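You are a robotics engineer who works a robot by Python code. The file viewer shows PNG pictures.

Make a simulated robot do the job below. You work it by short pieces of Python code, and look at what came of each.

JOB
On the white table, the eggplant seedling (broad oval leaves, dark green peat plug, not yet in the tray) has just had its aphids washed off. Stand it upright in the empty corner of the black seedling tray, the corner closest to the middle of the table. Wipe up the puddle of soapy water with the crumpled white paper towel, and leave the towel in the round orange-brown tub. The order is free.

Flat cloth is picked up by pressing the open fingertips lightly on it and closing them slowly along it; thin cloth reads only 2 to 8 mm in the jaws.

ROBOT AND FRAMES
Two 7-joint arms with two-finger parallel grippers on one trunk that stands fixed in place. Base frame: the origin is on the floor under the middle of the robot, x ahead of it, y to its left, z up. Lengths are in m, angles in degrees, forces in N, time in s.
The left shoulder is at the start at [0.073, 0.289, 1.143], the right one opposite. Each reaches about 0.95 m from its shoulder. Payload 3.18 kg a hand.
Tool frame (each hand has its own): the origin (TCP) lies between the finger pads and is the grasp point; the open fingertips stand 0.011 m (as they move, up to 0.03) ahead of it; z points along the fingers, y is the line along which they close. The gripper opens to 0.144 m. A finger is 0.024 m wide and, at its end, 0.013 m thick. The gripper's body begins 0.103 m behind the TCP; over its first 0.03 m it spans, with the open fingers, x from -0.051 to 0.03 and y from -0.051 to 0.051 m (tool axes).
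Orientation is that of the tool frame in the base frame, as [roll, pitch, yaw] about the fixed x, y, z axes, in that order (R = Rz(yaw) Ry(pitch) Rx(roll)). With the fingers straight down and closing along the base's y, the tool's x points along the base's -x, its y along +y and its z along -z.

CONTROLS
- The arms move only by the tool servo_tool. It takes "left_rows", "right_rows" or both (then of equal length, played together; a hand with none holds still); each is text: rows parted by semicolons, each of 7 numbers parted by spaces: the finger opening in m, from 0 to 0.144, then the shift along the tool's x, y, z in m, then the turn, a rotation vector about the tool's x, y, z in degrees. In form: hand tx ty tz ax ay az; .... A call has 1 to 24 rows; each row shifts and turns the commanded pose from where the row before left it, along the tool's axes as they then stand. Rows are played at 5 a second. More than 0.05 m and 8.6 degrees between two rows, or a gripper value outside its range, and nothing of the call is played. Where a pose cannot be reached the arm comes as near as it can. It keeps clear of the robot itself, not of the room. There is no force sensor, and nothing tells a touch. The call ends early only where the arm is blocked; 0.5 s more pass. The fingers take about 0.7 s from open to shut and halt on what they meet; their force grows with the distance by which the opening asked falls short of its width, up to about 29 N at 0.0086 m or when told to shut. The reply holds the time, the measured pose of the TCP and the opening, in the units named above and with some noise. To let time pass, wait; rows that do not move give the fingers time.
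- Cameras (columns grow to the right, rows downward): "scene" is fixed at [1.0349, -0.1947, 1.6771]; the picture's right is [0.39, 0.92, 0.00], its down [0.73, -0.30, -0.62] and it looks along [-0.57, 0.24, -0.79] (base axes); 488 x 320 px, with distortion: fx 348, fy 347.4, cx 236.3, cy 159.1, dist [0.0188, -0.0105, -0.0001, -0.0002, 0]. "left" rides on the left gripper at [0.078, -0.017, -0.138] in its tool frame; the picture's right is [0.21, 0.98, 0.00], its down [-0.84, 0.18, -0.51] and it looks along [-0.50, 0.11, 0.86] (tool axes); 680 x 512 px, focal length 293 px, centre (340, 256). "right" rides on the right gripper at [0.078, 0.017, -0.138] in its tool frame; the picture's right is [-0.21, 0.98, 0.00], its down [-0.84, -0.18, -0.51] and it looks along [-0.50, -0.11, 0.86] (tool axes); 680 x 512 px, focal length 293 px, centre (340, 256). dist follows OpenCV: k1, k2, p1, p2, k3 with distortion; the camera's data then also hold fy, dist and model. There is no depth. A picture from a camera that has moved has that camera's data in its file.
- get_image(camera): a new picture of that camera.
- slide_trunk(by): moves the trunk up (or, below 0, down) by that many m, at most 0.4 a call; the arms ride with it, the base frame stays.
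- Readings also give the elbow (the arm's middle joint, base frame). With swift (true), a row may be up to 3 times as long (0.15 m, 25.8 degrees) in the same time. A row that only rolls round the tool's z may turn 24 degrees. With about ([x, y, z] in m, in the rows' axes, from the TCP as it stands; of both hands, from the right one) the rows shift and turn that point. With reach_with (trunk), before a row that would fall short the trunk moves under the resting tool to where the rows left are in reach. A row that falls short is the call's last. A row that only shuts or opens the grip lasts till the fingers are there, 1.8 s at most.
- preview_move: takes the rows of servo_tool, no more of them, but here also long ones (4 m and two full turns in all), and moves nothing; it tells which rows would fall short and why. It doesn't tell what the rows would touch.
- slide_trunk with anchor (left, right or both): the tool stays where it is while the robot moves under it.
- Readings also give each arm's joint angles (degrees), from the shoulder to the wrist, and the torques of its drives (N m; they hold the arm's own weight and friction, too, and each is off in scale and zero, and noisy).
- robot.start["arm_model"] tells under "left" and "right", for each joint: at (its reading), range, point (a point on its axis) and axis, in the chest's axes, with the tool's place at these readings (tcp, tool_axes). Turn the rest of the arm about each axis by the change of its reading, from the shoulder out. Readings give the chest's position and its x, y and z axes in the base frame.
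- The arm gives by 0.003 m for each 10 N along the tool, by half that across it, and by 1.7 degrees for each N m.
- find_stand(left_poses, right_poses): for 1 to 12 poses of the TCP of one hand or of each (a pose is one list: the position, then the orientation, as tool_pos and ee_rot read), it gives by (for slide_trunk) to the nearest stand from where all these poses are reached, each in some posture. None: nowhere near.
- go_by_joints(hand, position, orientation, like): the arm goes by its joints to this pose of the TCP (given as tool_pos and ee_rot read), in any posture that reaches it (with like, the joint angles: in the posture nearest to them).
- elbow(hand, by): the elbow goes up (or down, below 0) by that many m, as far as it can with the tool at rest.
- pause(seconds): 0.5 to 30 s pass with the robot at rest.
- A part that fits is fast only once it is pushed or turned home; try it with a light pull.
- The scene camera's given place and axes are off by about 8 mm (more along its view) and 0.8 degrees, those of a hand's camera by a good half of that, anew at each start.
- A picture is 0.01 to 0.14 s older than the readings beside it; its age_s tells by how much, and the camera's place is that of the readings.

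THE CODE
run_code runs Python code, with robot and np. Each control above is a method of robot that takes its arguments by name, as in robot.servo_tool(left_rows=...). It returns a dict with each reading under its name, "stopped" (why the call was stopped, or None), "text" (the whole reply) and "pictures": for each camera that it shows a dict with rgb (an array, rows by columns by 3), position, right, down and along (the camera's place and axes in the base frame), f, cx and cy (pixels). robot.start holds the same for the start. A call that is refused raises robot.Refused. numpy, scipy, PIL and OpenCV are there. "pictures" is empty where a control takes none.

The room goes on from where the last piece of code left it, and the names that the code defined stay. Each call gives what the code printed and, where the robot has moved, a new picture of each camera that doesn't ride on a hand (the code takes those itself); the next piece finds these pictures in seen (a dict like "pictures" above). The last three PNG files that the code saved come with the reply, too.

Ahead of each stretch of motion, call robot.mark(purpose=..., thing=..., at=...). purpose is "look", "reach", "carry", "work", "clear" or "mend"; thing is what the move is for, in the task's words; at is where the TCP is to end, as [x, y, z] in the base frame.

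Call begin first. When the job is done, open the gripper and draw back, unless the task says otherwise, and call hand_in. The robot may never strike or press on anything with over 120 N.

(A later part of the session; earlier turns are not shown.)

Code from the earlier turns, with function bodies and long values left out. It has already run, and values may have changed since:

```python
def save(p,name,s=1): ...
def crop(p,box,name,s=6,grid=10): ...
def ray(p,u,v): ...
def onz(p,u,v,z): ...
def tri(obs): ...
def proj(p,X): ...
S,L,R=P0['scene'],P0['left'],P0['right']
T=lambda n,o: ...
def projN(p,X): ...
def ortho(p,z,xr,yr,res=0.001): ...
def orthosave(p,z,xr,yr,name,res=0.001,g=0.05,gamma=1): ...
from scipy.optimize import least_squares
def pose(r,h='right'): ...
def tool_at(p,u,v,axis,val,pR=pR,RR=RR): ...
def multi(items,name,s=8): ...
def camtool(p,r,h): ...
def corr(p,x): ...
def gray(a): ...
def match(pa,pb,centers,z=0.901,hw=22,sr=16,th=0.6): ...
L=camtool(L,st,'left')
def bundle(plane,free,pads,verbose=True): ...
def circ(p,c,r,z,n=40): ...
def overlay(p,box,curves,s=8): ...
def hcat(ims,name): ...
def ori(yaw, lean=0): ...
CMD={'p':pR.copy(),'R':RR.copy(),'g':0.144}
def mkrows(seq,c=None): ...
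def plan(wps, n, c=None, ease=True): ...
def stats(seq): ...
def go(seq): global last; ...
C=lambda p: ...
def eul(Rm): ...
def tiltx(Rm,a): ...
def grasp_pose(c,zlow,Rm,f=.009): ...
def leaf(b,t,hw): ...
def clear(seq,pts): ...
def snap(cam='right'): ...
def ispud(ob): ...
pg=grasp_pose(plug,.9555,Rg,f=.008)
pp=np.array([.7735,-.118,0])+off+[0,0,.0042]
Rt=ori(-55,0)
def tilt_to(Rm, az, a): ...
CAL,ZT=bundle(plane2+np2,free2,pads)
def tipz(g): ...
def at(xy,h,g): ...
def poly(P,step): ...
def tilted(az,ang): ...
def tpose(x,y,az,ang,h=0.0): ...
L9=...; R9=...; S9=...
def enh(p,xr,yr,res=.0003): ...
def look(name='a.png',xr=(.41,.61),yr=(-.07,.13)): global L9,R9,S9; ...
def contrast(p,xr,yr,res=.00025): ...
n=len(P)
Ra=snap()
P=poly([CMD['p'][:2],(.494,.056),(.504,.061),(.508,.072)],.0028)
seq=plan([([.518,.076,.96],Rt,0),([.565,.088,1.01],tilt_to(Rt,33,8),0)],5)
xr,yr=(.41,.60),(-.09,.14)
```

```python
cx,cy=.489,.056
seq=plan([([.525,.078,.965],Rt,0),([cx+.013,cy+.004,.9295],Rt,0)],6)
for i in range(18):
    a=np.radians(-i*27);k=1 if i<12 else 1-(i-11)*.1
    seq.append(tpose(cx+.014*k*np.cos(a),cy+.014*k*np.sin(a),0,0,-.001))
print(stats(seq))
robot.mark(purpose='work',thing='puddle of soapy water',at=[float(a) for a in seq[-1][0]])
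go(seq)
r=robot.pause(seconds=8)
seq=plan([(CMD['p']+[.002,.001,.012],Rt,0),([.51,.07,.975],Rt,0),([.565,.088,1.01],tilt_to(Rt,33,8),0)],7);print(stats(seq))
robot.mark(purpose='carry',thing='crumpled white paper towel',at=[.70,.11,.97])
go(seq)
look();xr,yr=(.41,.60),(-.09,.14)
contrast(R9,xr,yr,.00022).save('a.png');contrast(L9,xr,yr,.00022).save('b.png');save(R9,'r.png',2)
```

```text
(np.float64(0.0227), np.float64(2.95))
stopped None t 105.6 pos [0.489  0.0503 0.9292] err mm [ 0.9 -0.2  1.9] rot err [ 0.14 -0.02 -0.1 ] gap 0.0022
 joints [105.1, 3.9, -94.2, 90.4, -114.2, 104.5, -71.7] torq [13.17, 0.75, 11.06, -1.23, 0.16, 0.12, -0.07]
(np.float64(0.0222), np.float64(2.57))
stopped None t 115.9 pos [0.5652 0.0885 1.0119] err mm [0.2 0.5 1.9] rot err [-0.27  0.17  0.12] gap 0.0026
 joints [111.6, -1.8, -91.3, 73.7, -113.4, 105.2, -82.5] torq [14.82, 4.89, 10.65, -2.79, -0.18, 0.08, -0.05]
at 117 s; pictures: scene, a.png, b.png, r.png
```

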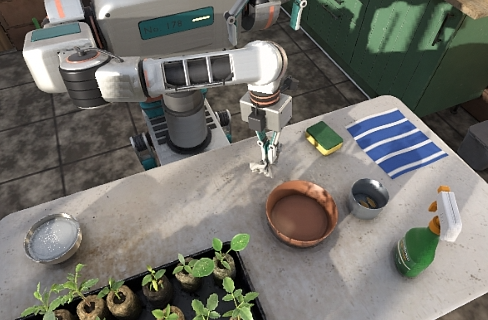

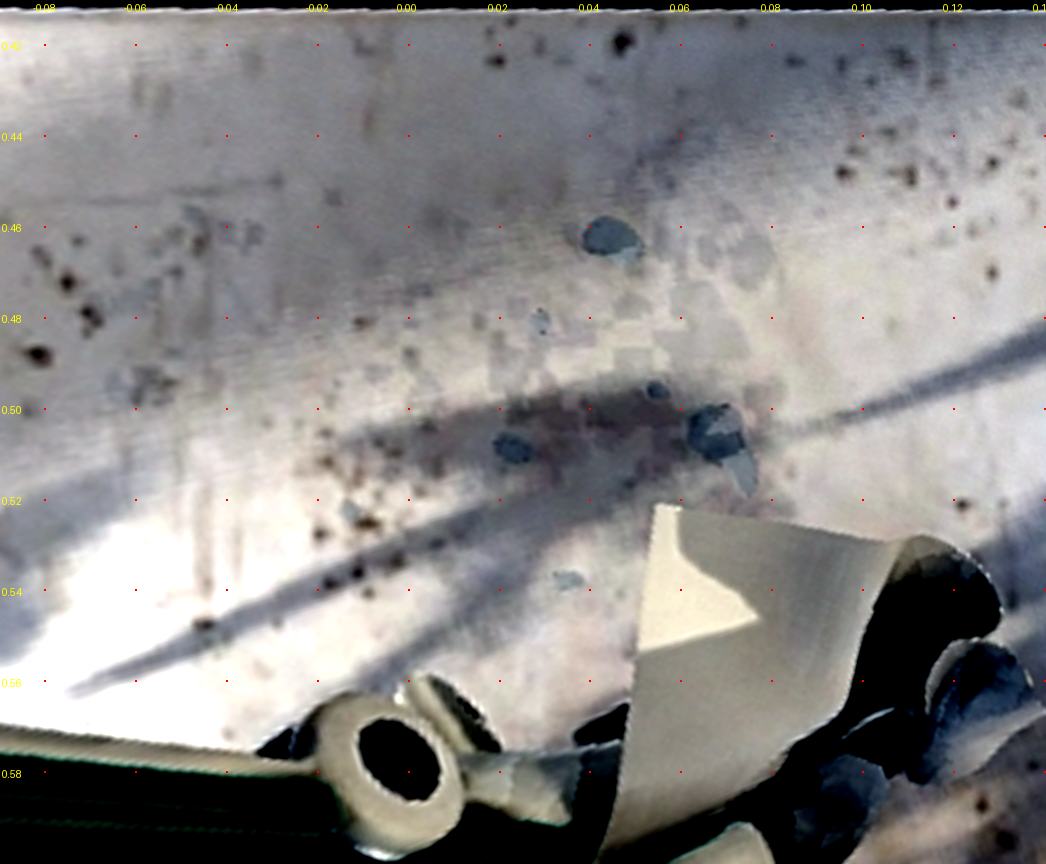

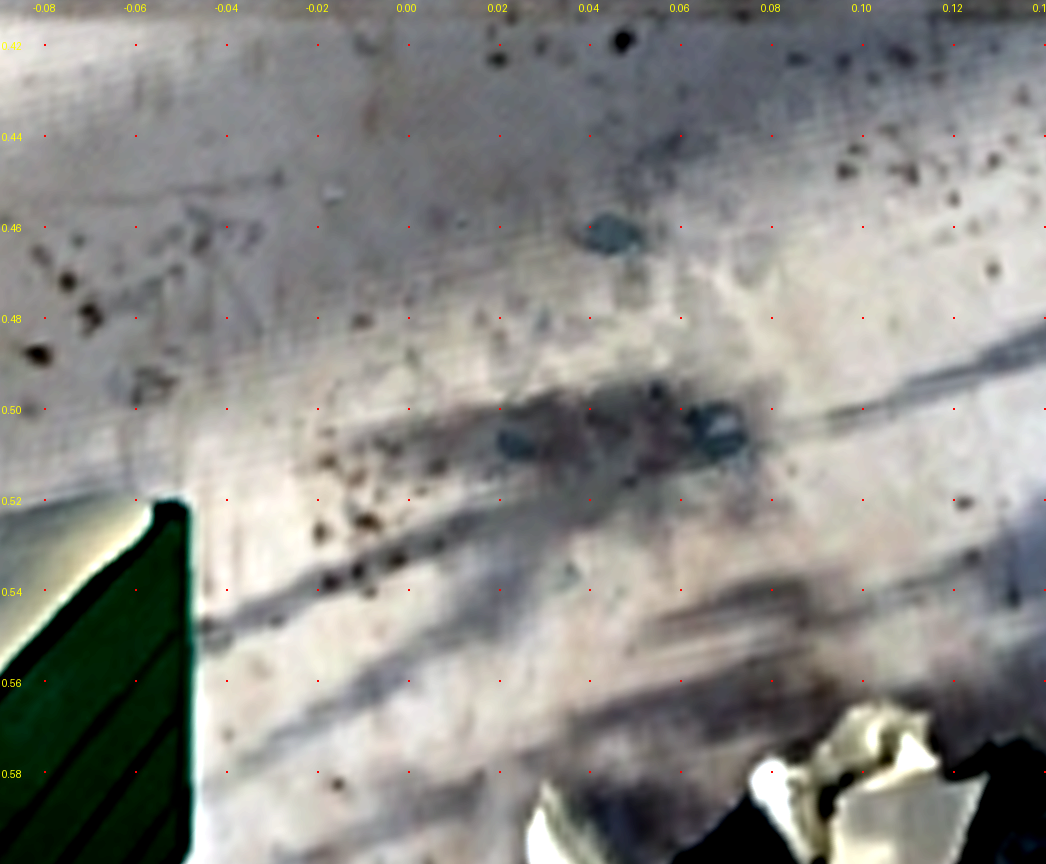

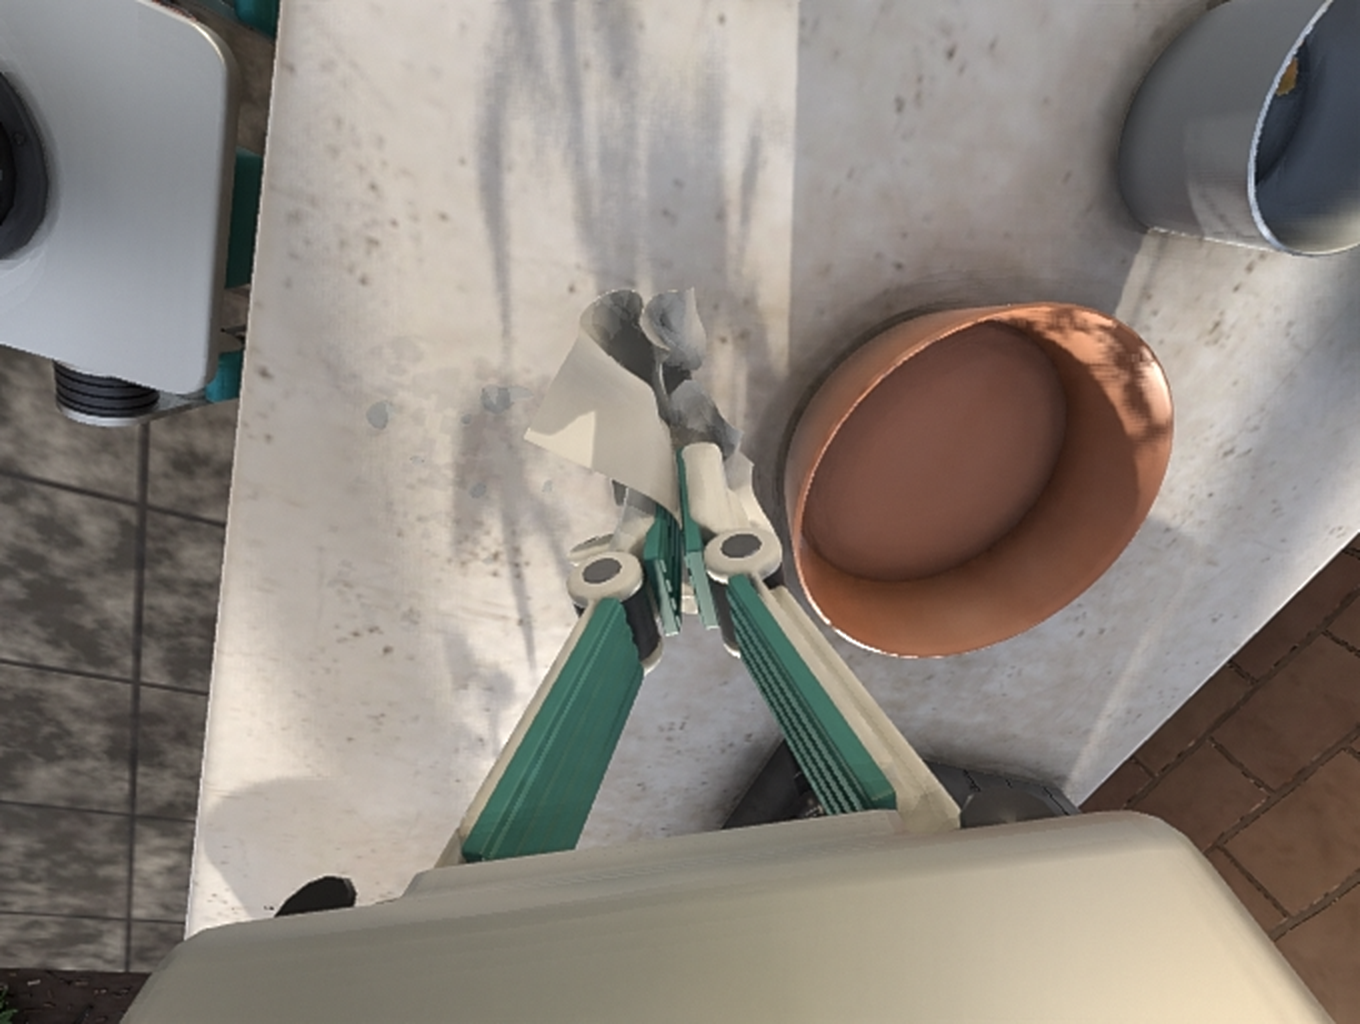

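```python
robot.mark(purpose='work',thing='puddle of soapy water',at=[.507,.10,.928])
seq=plan([([.50,.068,.965],Rt,0),([.464,.052,.9295],Rt,0)],6)
seq+=[tpose(.463,y,0,0,-.0005) for y in np.linspace(.054,.078,18)]
print(stats(seq));go(seq)
seq=[tpose(.467,.077,0,0,.008),tpose(.485,.064,0,0,.018),tpose(.504,.047,0,0,.009)]+[tpose(.508-.002*i/20,y,0,0,-.0005) for i,y in enumerate(np.linspace(.042,.084,21))]
print(stats(seq));go(seq)
seq=[tpose(.506,y,0,0,-.0005) for y in np.linspace(.085,.102,17)]
seq+=plan([(seq[-1][0]+[.003,.001,.012],Rt,0),([.525,.103,.975],Rt,0),([.575,.105,1.015],tilt_to(Rt,33,8),0)],7,c=dict(p=seq[-1][0],R=Rt,g=0));print(stats(seq))
go(seq)
look();xr,yr=(.41,.60),(-.09,.14)
contrast(R9,xr,yr,.00022).save('a.png');contrast(L9,xr,yr,.00022).save('b.png');save(R9,'r.png',2)
```

```text
(np.float64(0.0285), np.float64(2.78))
stopped None t 122.5 pos [0.4639 0.0791 0.9286] err mm [0.9 1.1 0.8] rot err [-0.2   0.11 -0.  ] gap 0.0017
 joints [105.1, -0.1, -93.1, 90.6, -114.6, 105.3, -68.1] torq [13.05, 1.89, 10.58, -1.69, -0.14, 0.06, -0.08]
(np.float64(0.027), 0)
stopped None t 128.0 pos [0.5036 0.0833 0.9281] err mm [-2.4 -0.7  0.3] rot err [-0.14  0.02 -0.  ] gap 0.0017
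 joints [105.8, -2.1, -94.9, 81.6, -113.0, 104.4, -74.9] torq [13.68, 2.03, 10.48, -1.99, 0.03, 0.09, -0.11]
(np.float64(0.0204), np.float64(2.5))
stopped None t 133.4 pos [0.5726 0.1056 1.0155] err mm [-2.4  0.6  0.5] rot err [0.07 0.04 0.12] gap 0.002
 joints [112.0, -5.0, -91.7, 68.3, -112.7, 105.2, -84.9] torq [15.05, 4.66, 10.24, -3.03, -0.26, 0.0, -0.07]
at 134 s; pictures: scene, a.png, b.png, r.png
```

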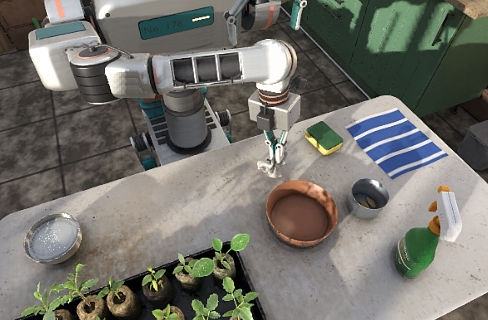

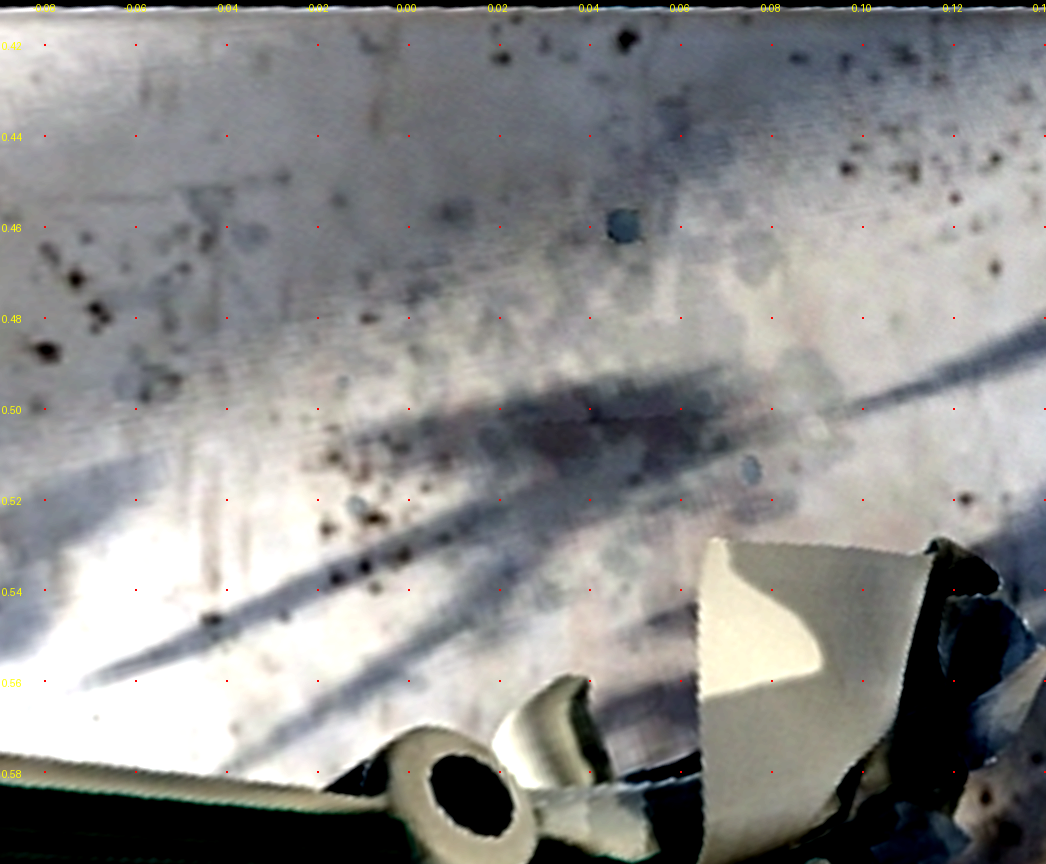

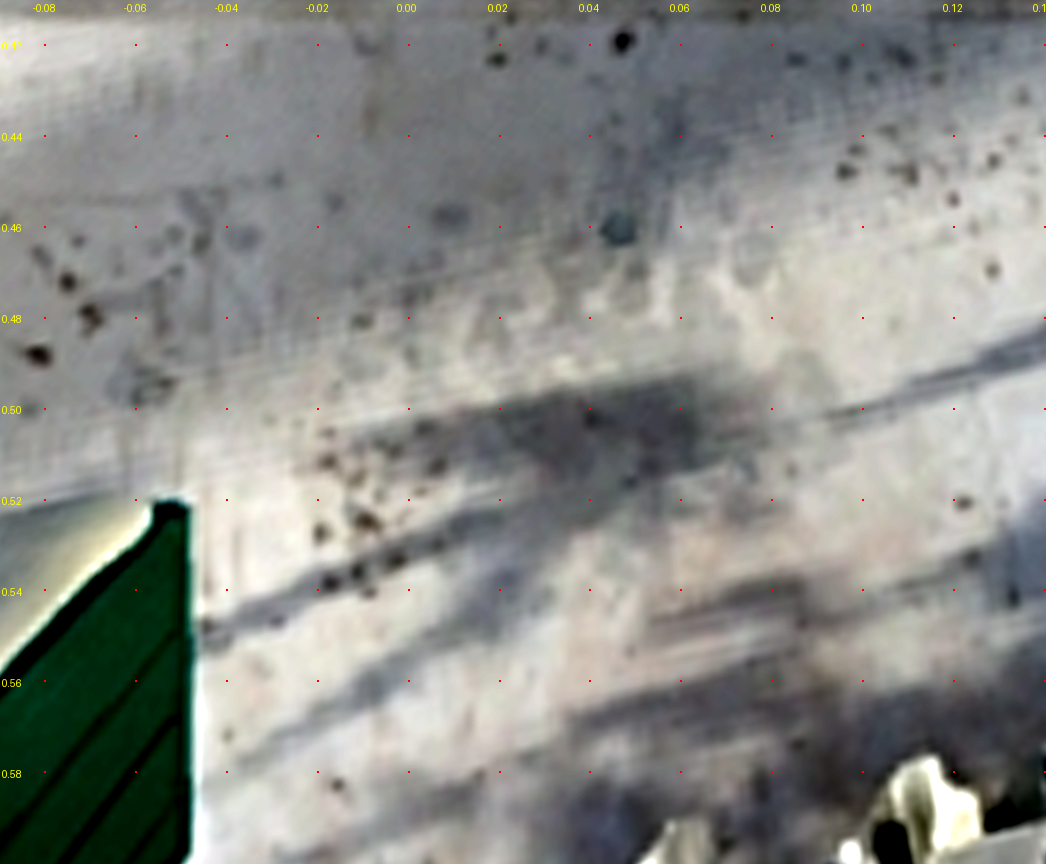

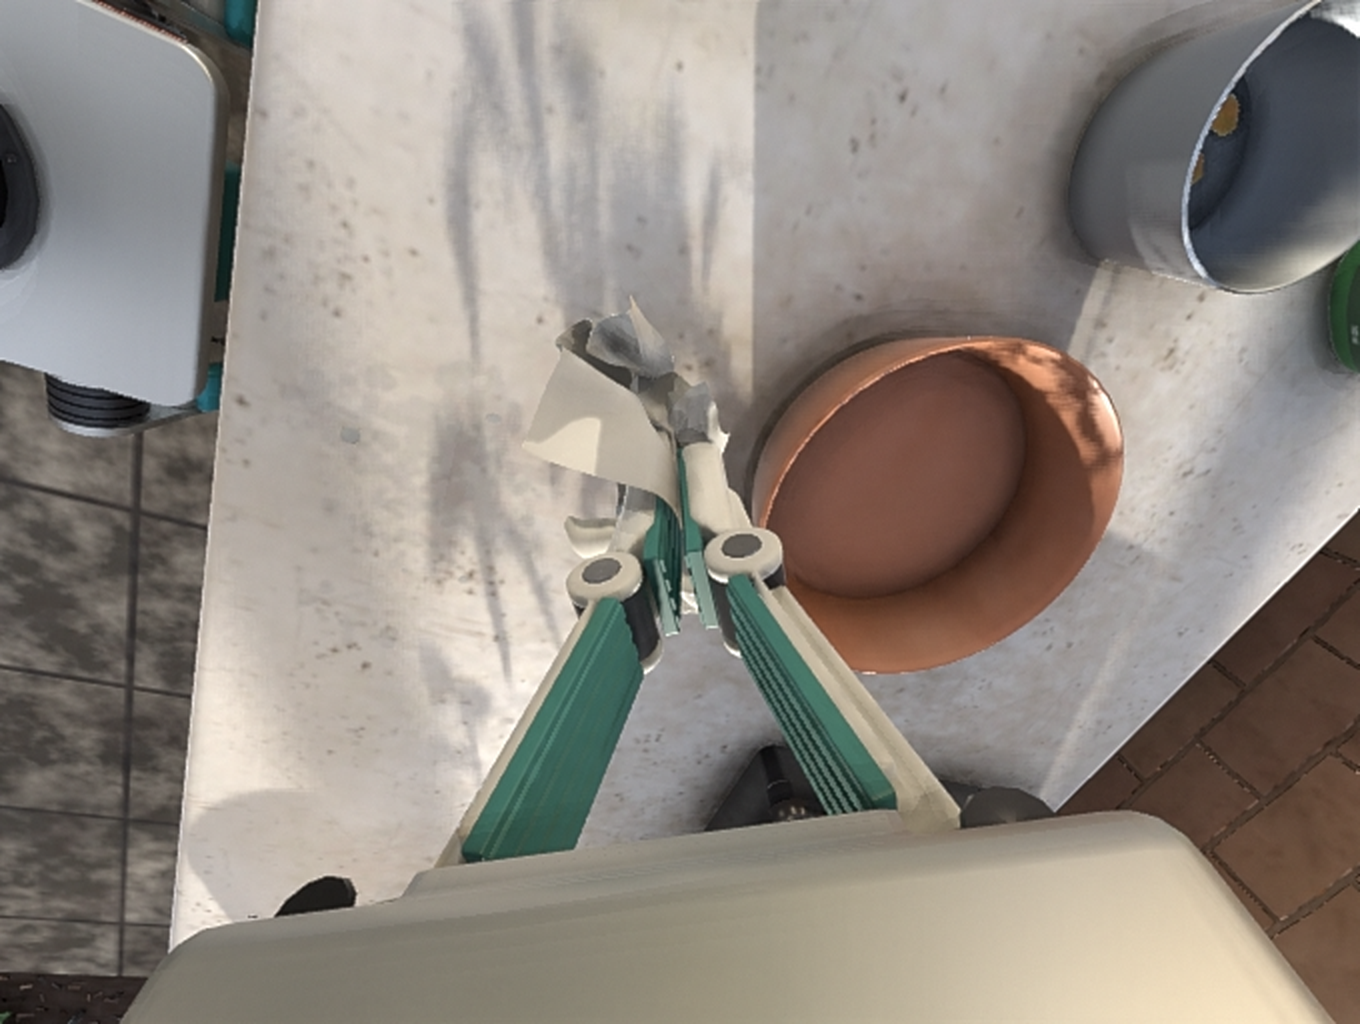

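```python
Sc,Lc,R9c=C(S),C(L),C(R9)
obs=[(Sc,u,v) for u,v in [(265.5,207),(298,179.7),(337.3,213),(275,187),(322,186.5),(325,236.5),(280,233)]]+[(Lc,u,v) for u,v in [(241.8,314),(284,281.8),(333,318),(292,349.8),(256,289),(320,297),(316,343.5),(258,340)]]+[(R9c,u/2,v/2) for u,v in [(1123,440),(1000,338),(880,673),(1050,595),(830,395),(762,505)]]
f=lambda x:[np.linalg.norm(onz(p,u,v,x[2])[:2]-x[:2])-x[3] for p,u,v in obs]
s=least_squares(f,[.71,.116,.96,.083]);print(s.x.round(4),np.round(s.fun,4))
tub=s.x[:2]
for ang in (18,22,26):
    Q=tilt_to(Rt,33,ang)
    tipin=np.array([tub[0]+.002,tub[1]+.003,.93]);pin=tipin-.027*Q[:,2]
    seq=plan([([.64,.112,1.025],tilt_to(Rt,33,ang-4),0),(pin+[-.012,-.004,.05],Q,0),(pin,Q,0)],9)
    print(ang,stats(seq),robot.preview_move(right_rows=mkrows(seq+[(pin-.1*Q[:,2],Q,.05)]))['text'])
```

```text
[0.7087 0.1091 0.9506 0.0843] [ 0.0005 -0.0007  0.0002  0.0003  0.0019  0.0008 -0.0002  0.0011 -0.0016
  0.0005  0.0007 -0.0005 -0.0048 -0.0006  0.0019  0.0008 -0.0001 -0.0005
 -0.004   0.0036  0.0008]
18 (np.float64(0.0256), np.float64(2.03)) every row is in reach
22 (np.float64(0.0254), np.float64(3.37)) every row is in reach
26 (np.float64(0.0268), np.float64(4.15)) every row is in reach
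at 138 s; pictures: scene
```

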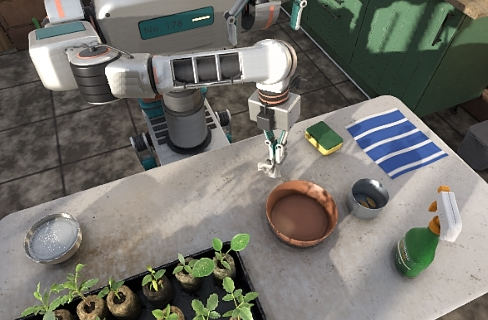

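```python
Q=tilt_to(Rt,33,19)
tipin=np.array([tub[0]+.004,tub[1]+.003,.926]);pin=tipin-.027*Q[:,2]
seq=plan([([.64,.108,1.025],tilt_to(Rt,33,15),0),(pin+[-.006,-.002,.055],Q,0),(pin,Q,0)],10);print(stats(seq))
t=robot.preview_move(right_rows=mkrows(seq))['text'];print(t)
if 'every row is in reach' in t:
    robot.mark(purpose='carry',thing='crumpled white paper towel',at=[float(a) for a in pin])
    go(seq);R10=snap();save(R10,'r.png',2);crop(snap('scene'),(250,150,350,260),'a.png',8)
```

```text
(np.float64(0.0253), np.float64(2.23))
every row is in reach
stopped None t 143.5 pos [0.7036 0.1091 0.9537] err mm [-1.7  1.8  2.2] rot err [ 0.02 -0.12  0.11] gap 0.0025
 joints [102.2, -9.0, -92.0, 48.4, -117.8, 88.4, -92.7] torq [16.71, 1.27, 8.37, -1.92, -0.17, -0.06, -0.16]
at 145 s; pictures: scene, r.png, a.png
```

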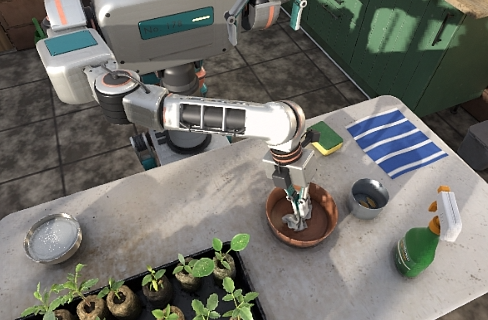

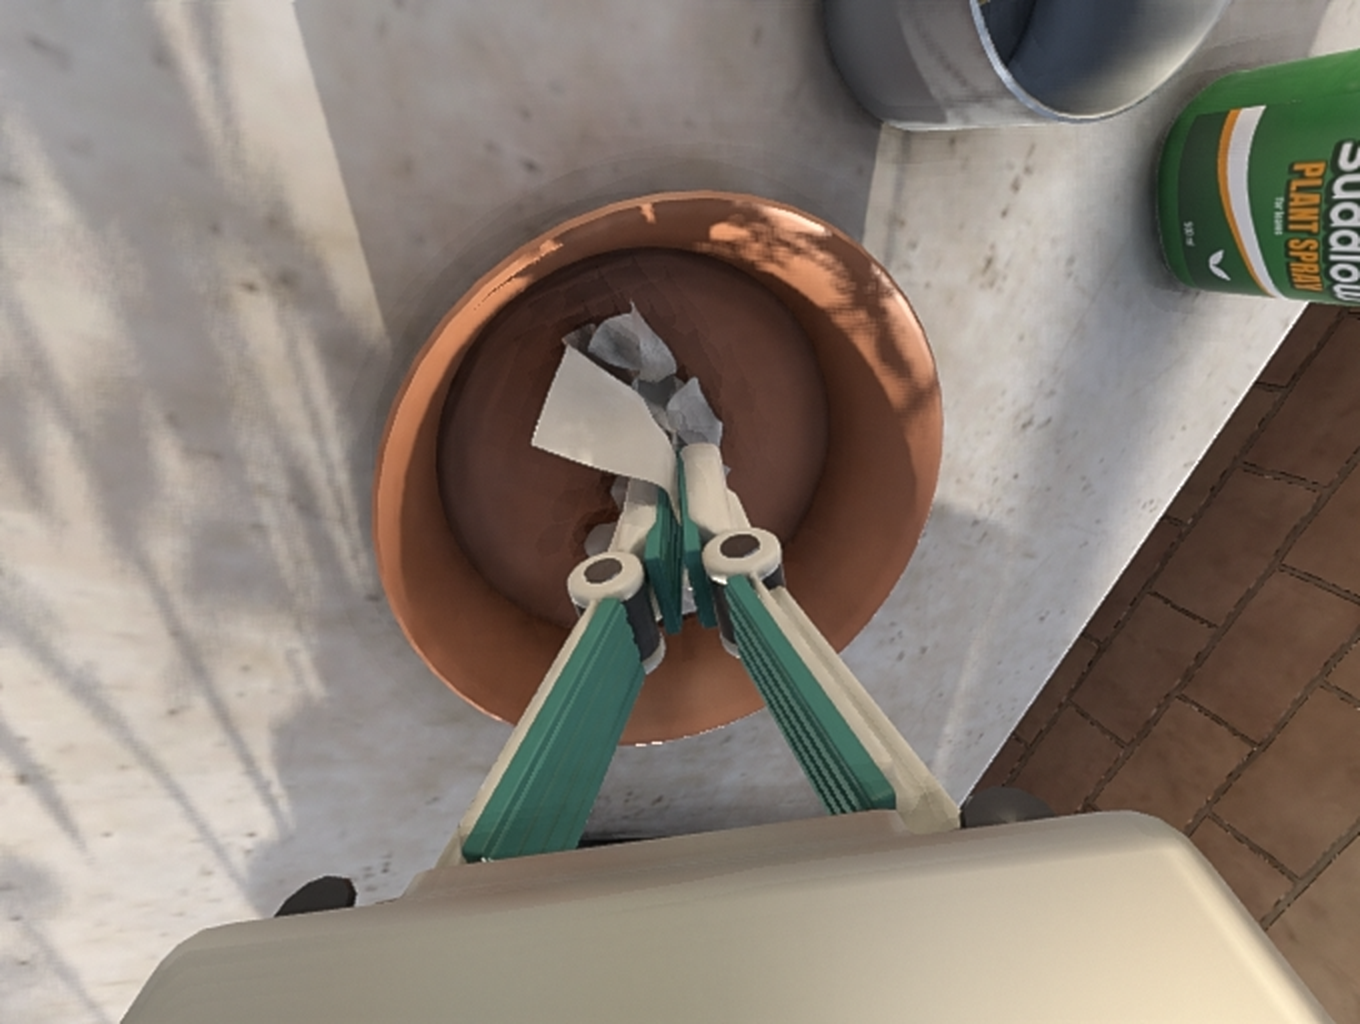

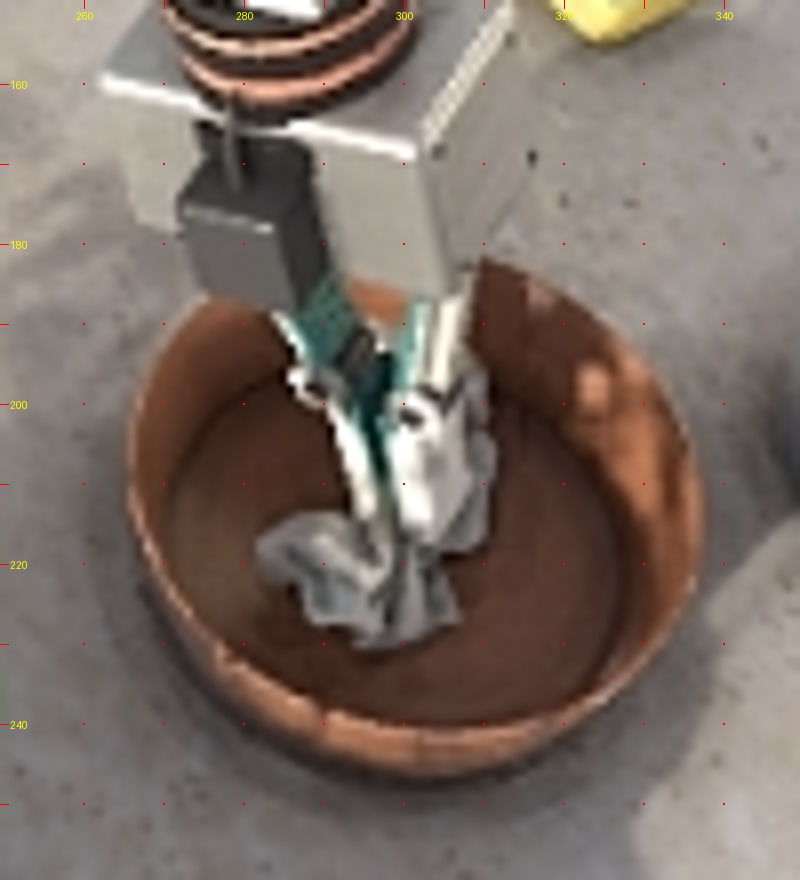

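```python
seq=[(pin,Q,.03),(pin-.002*Q[:,2],Q,.058),(pin-.008*Q[:,2],Q,.064)]
seq+=plan([(pin+[-.014,-.008,.07],Q,.075),(np.array([.61,.04,1.10]),Q,.11)],8,c=dict(p=seq[-1][0],R=Q,g=.064));print(stats(seq))
t=robot.preview_move(right_rows=mkrows(seq))['text'];print(t)
if 'every row is in reach' in t:
    robot.mark(purpose='clear',thing='crumpled white paper towel',at=[float(a) for a in seq[-1][0]])
    go(seq);look();save(R9,'r.png',2);save(S9,'b.png',3);save(L9,'c.png',2)
```

```text
(np.float64(0.0307), np.float64(0.0))
every row is in reach
stopped None t 151.6 pos [0.608  0.0424 1.1001] err mm [-2.   2.4  0.1] rot err [ 0.19 -0.   -0.09] gap 0.1101
 joints [117.6, 8.2, -87.0, 79.1, -114.5, 102.1, -84.1] torq [15.3, 2.8, 10.83, -4.28, -0.23, -0.09, -0.11]
at 152 s; pictures: scene, r.png, b.png, c.png
```

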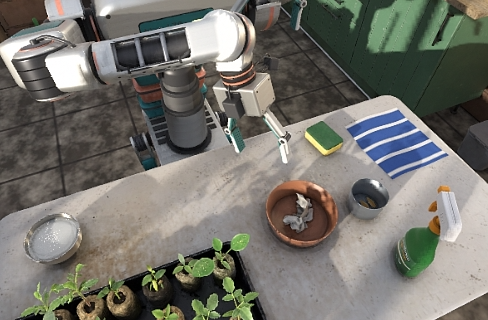

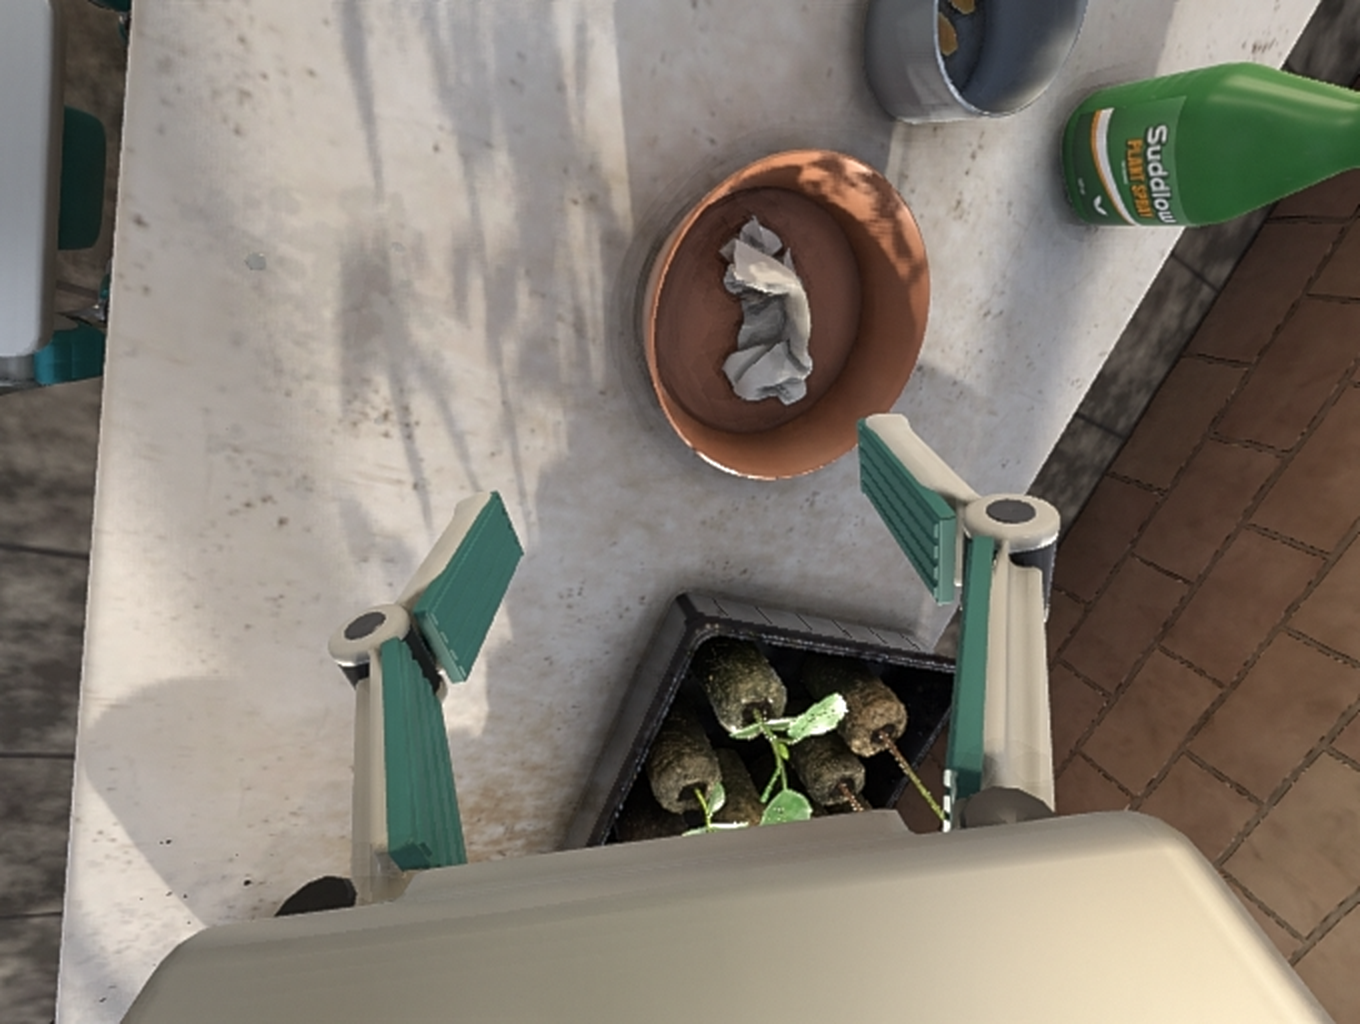

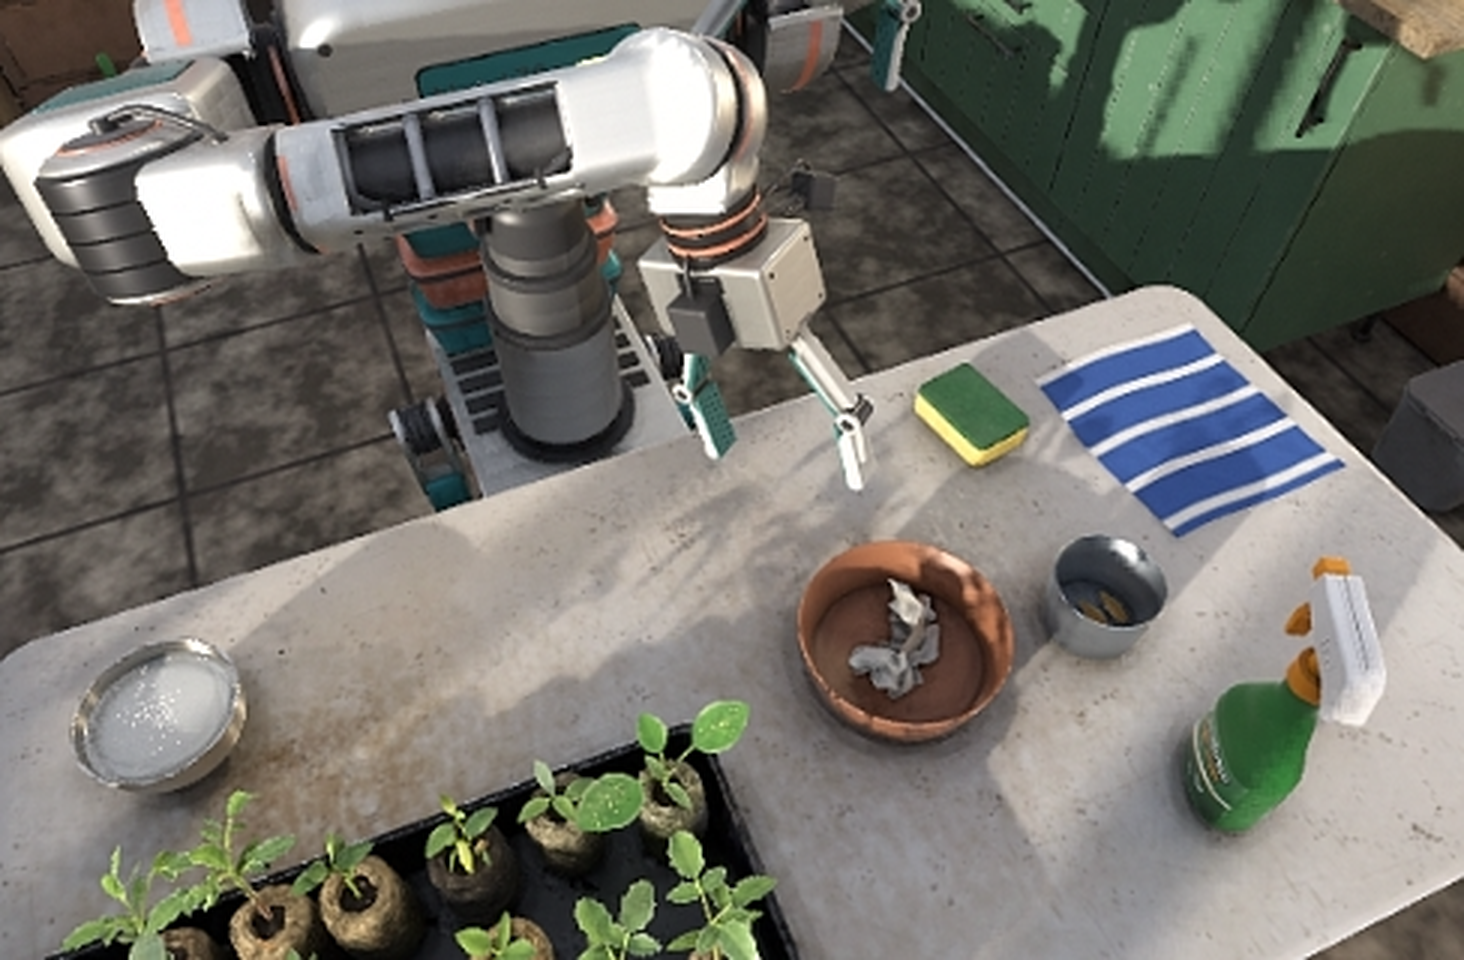

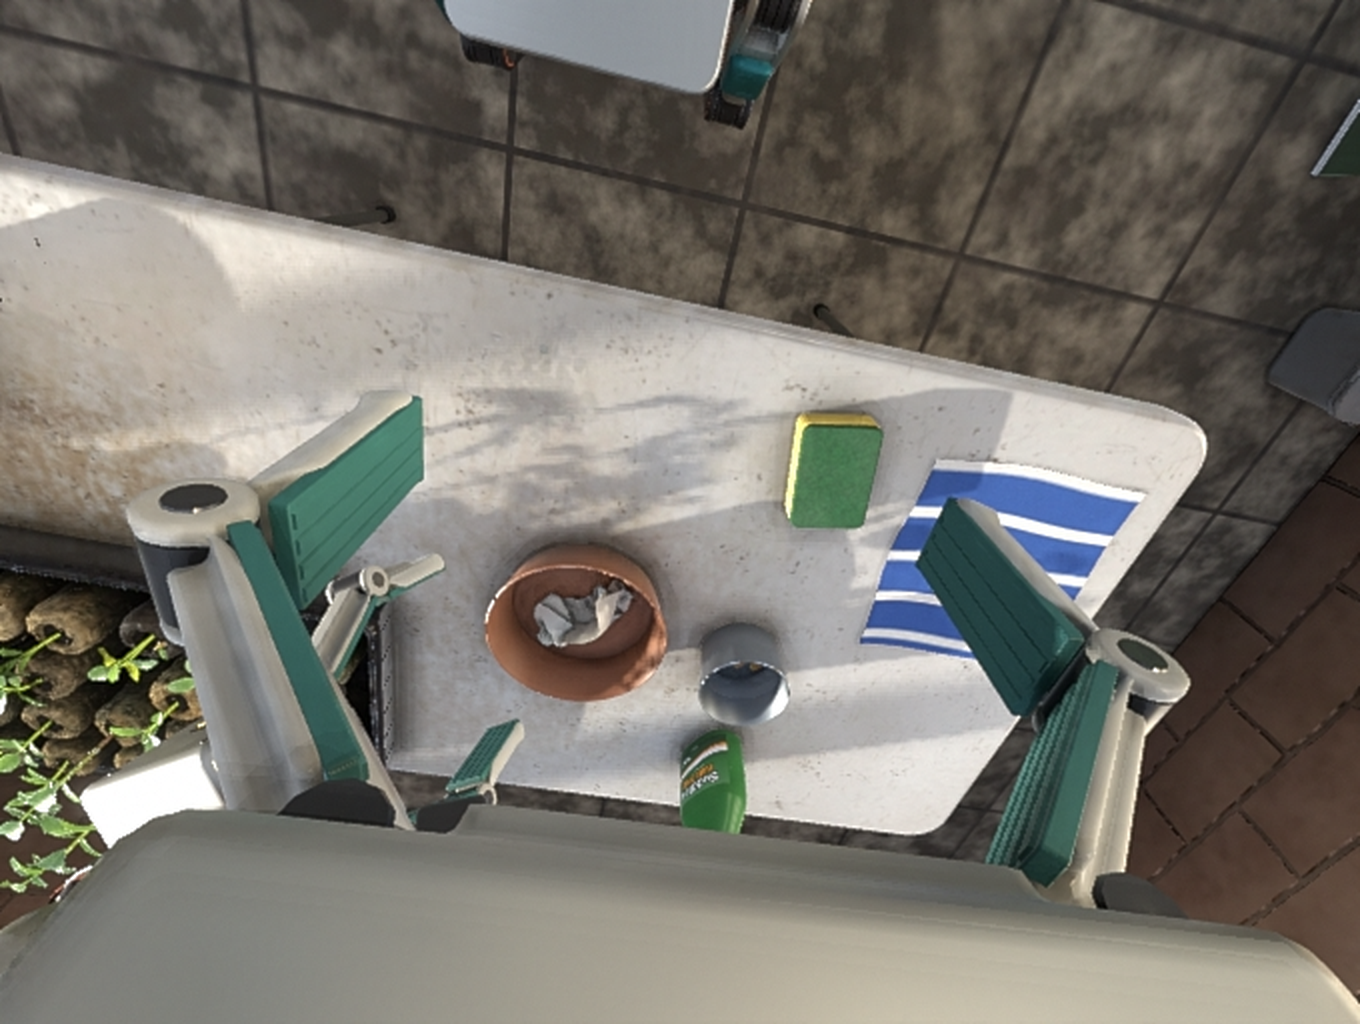

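```python
a,c=C(S9),C(R9)
T('hole',[(a,221.5,264),(c,381,356)])
T('leaf B tip',[(a,248.8,234.8),(c,422,349)])
print('expected if upright: hole',np.array([.4455,-.1417,.9846])+(pp-pg),'leaf B',np.array([.4377,-.0776,1.0396])+(pp-pg))
contrast(R9,(.41,.66),(-.12,.18),.00025).save('a.png')
c0_=(.773,-.118)
hcat([overlay(p,b,[circ(p,c0_,.024,z) for z in (ZT+.005,ZT+.045,ZT+.08)],s) for p,b,s in [(a,(185,225,260,300),9),(c,(320,290,440,415),6)]],'b.png')
```

```text
hole (array([ 0.7763, -0.1178,  0.9869]), [0.0013, 0.0013])
leaf B tip (array([ 0.7647, -0.0541,  1.0473]), [0.0007, 0.0007])
expected if upright: hole [ 0.773  -0.1195  0.9888] leaf B [ 0.7652 -0.0554  1.0438]
at 152 s; pictures: a.png, b.png
```

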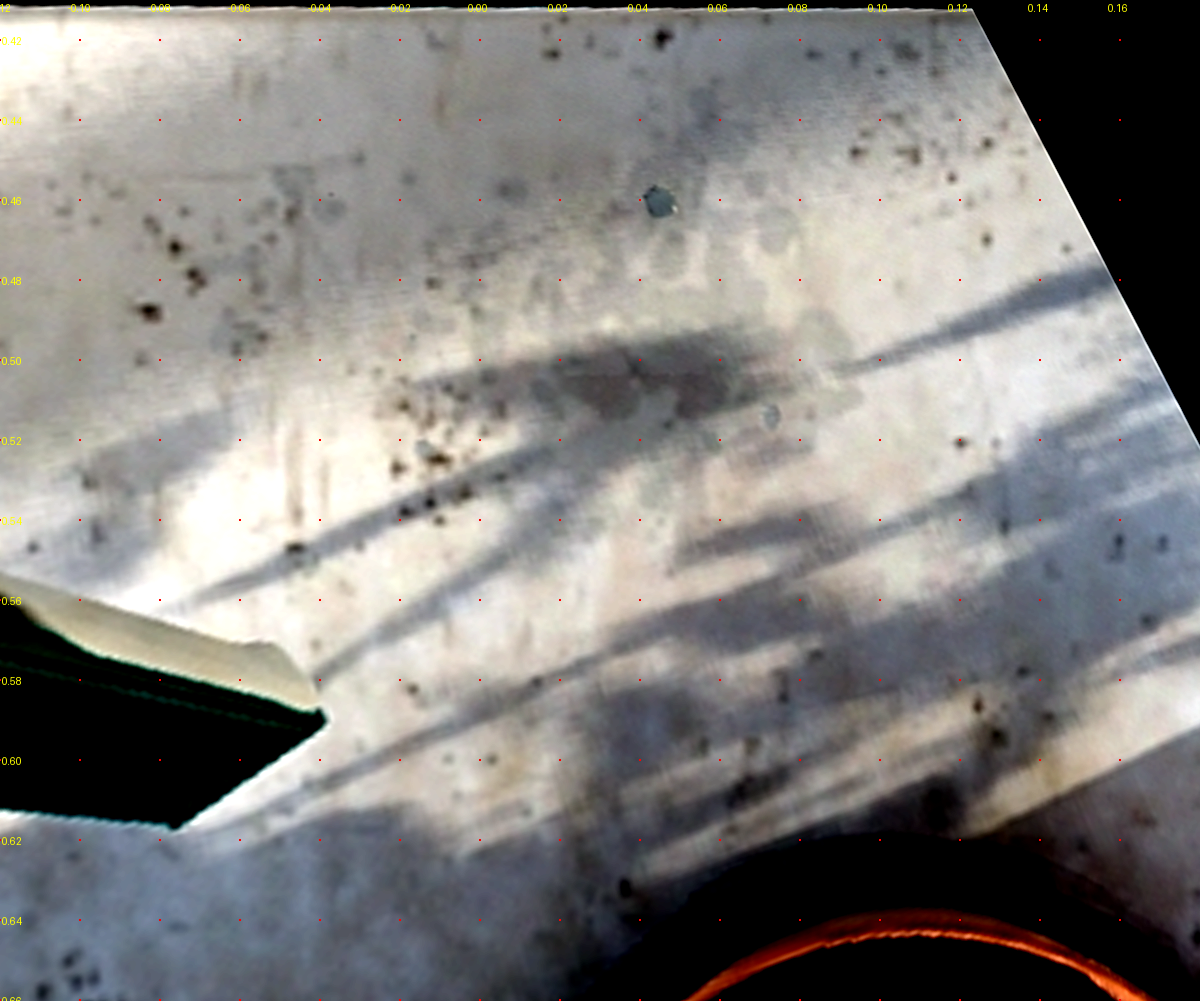

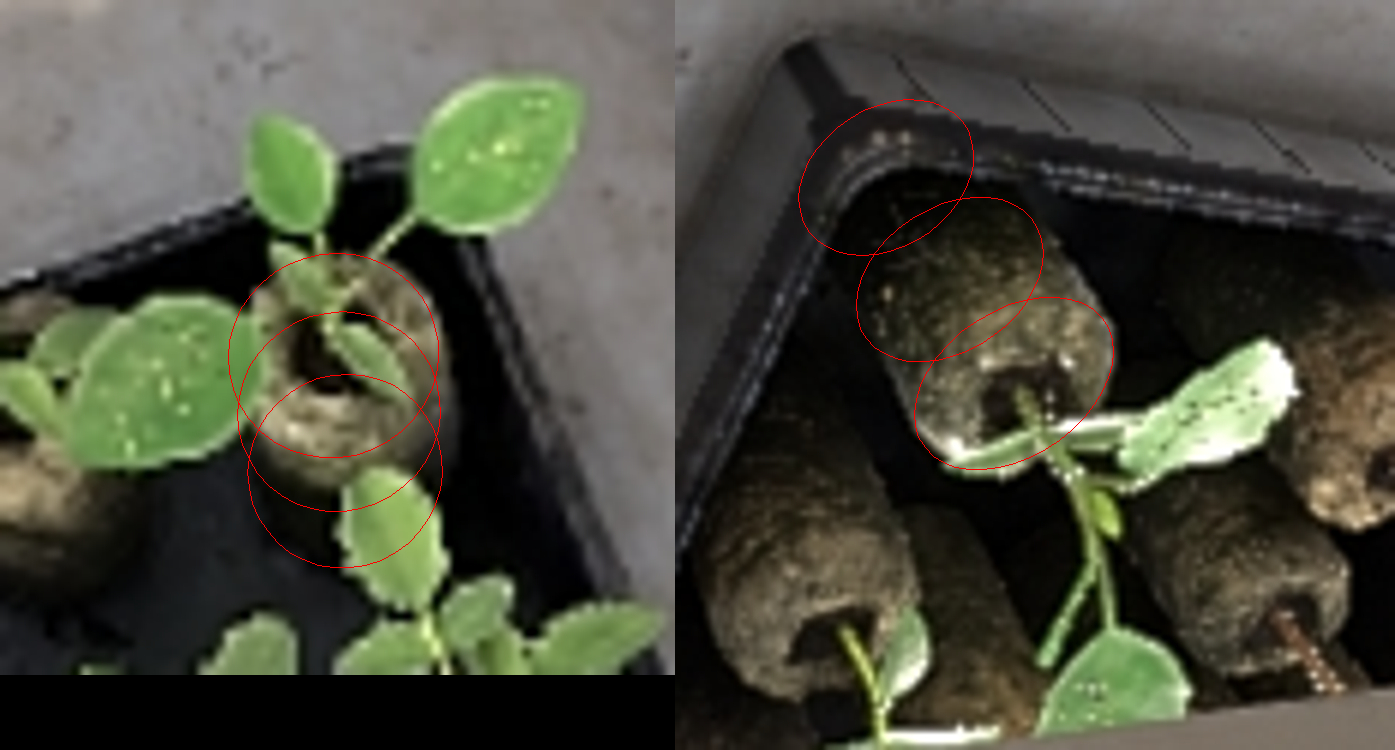

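Request:
hand_in()

```text
Handed in.
```

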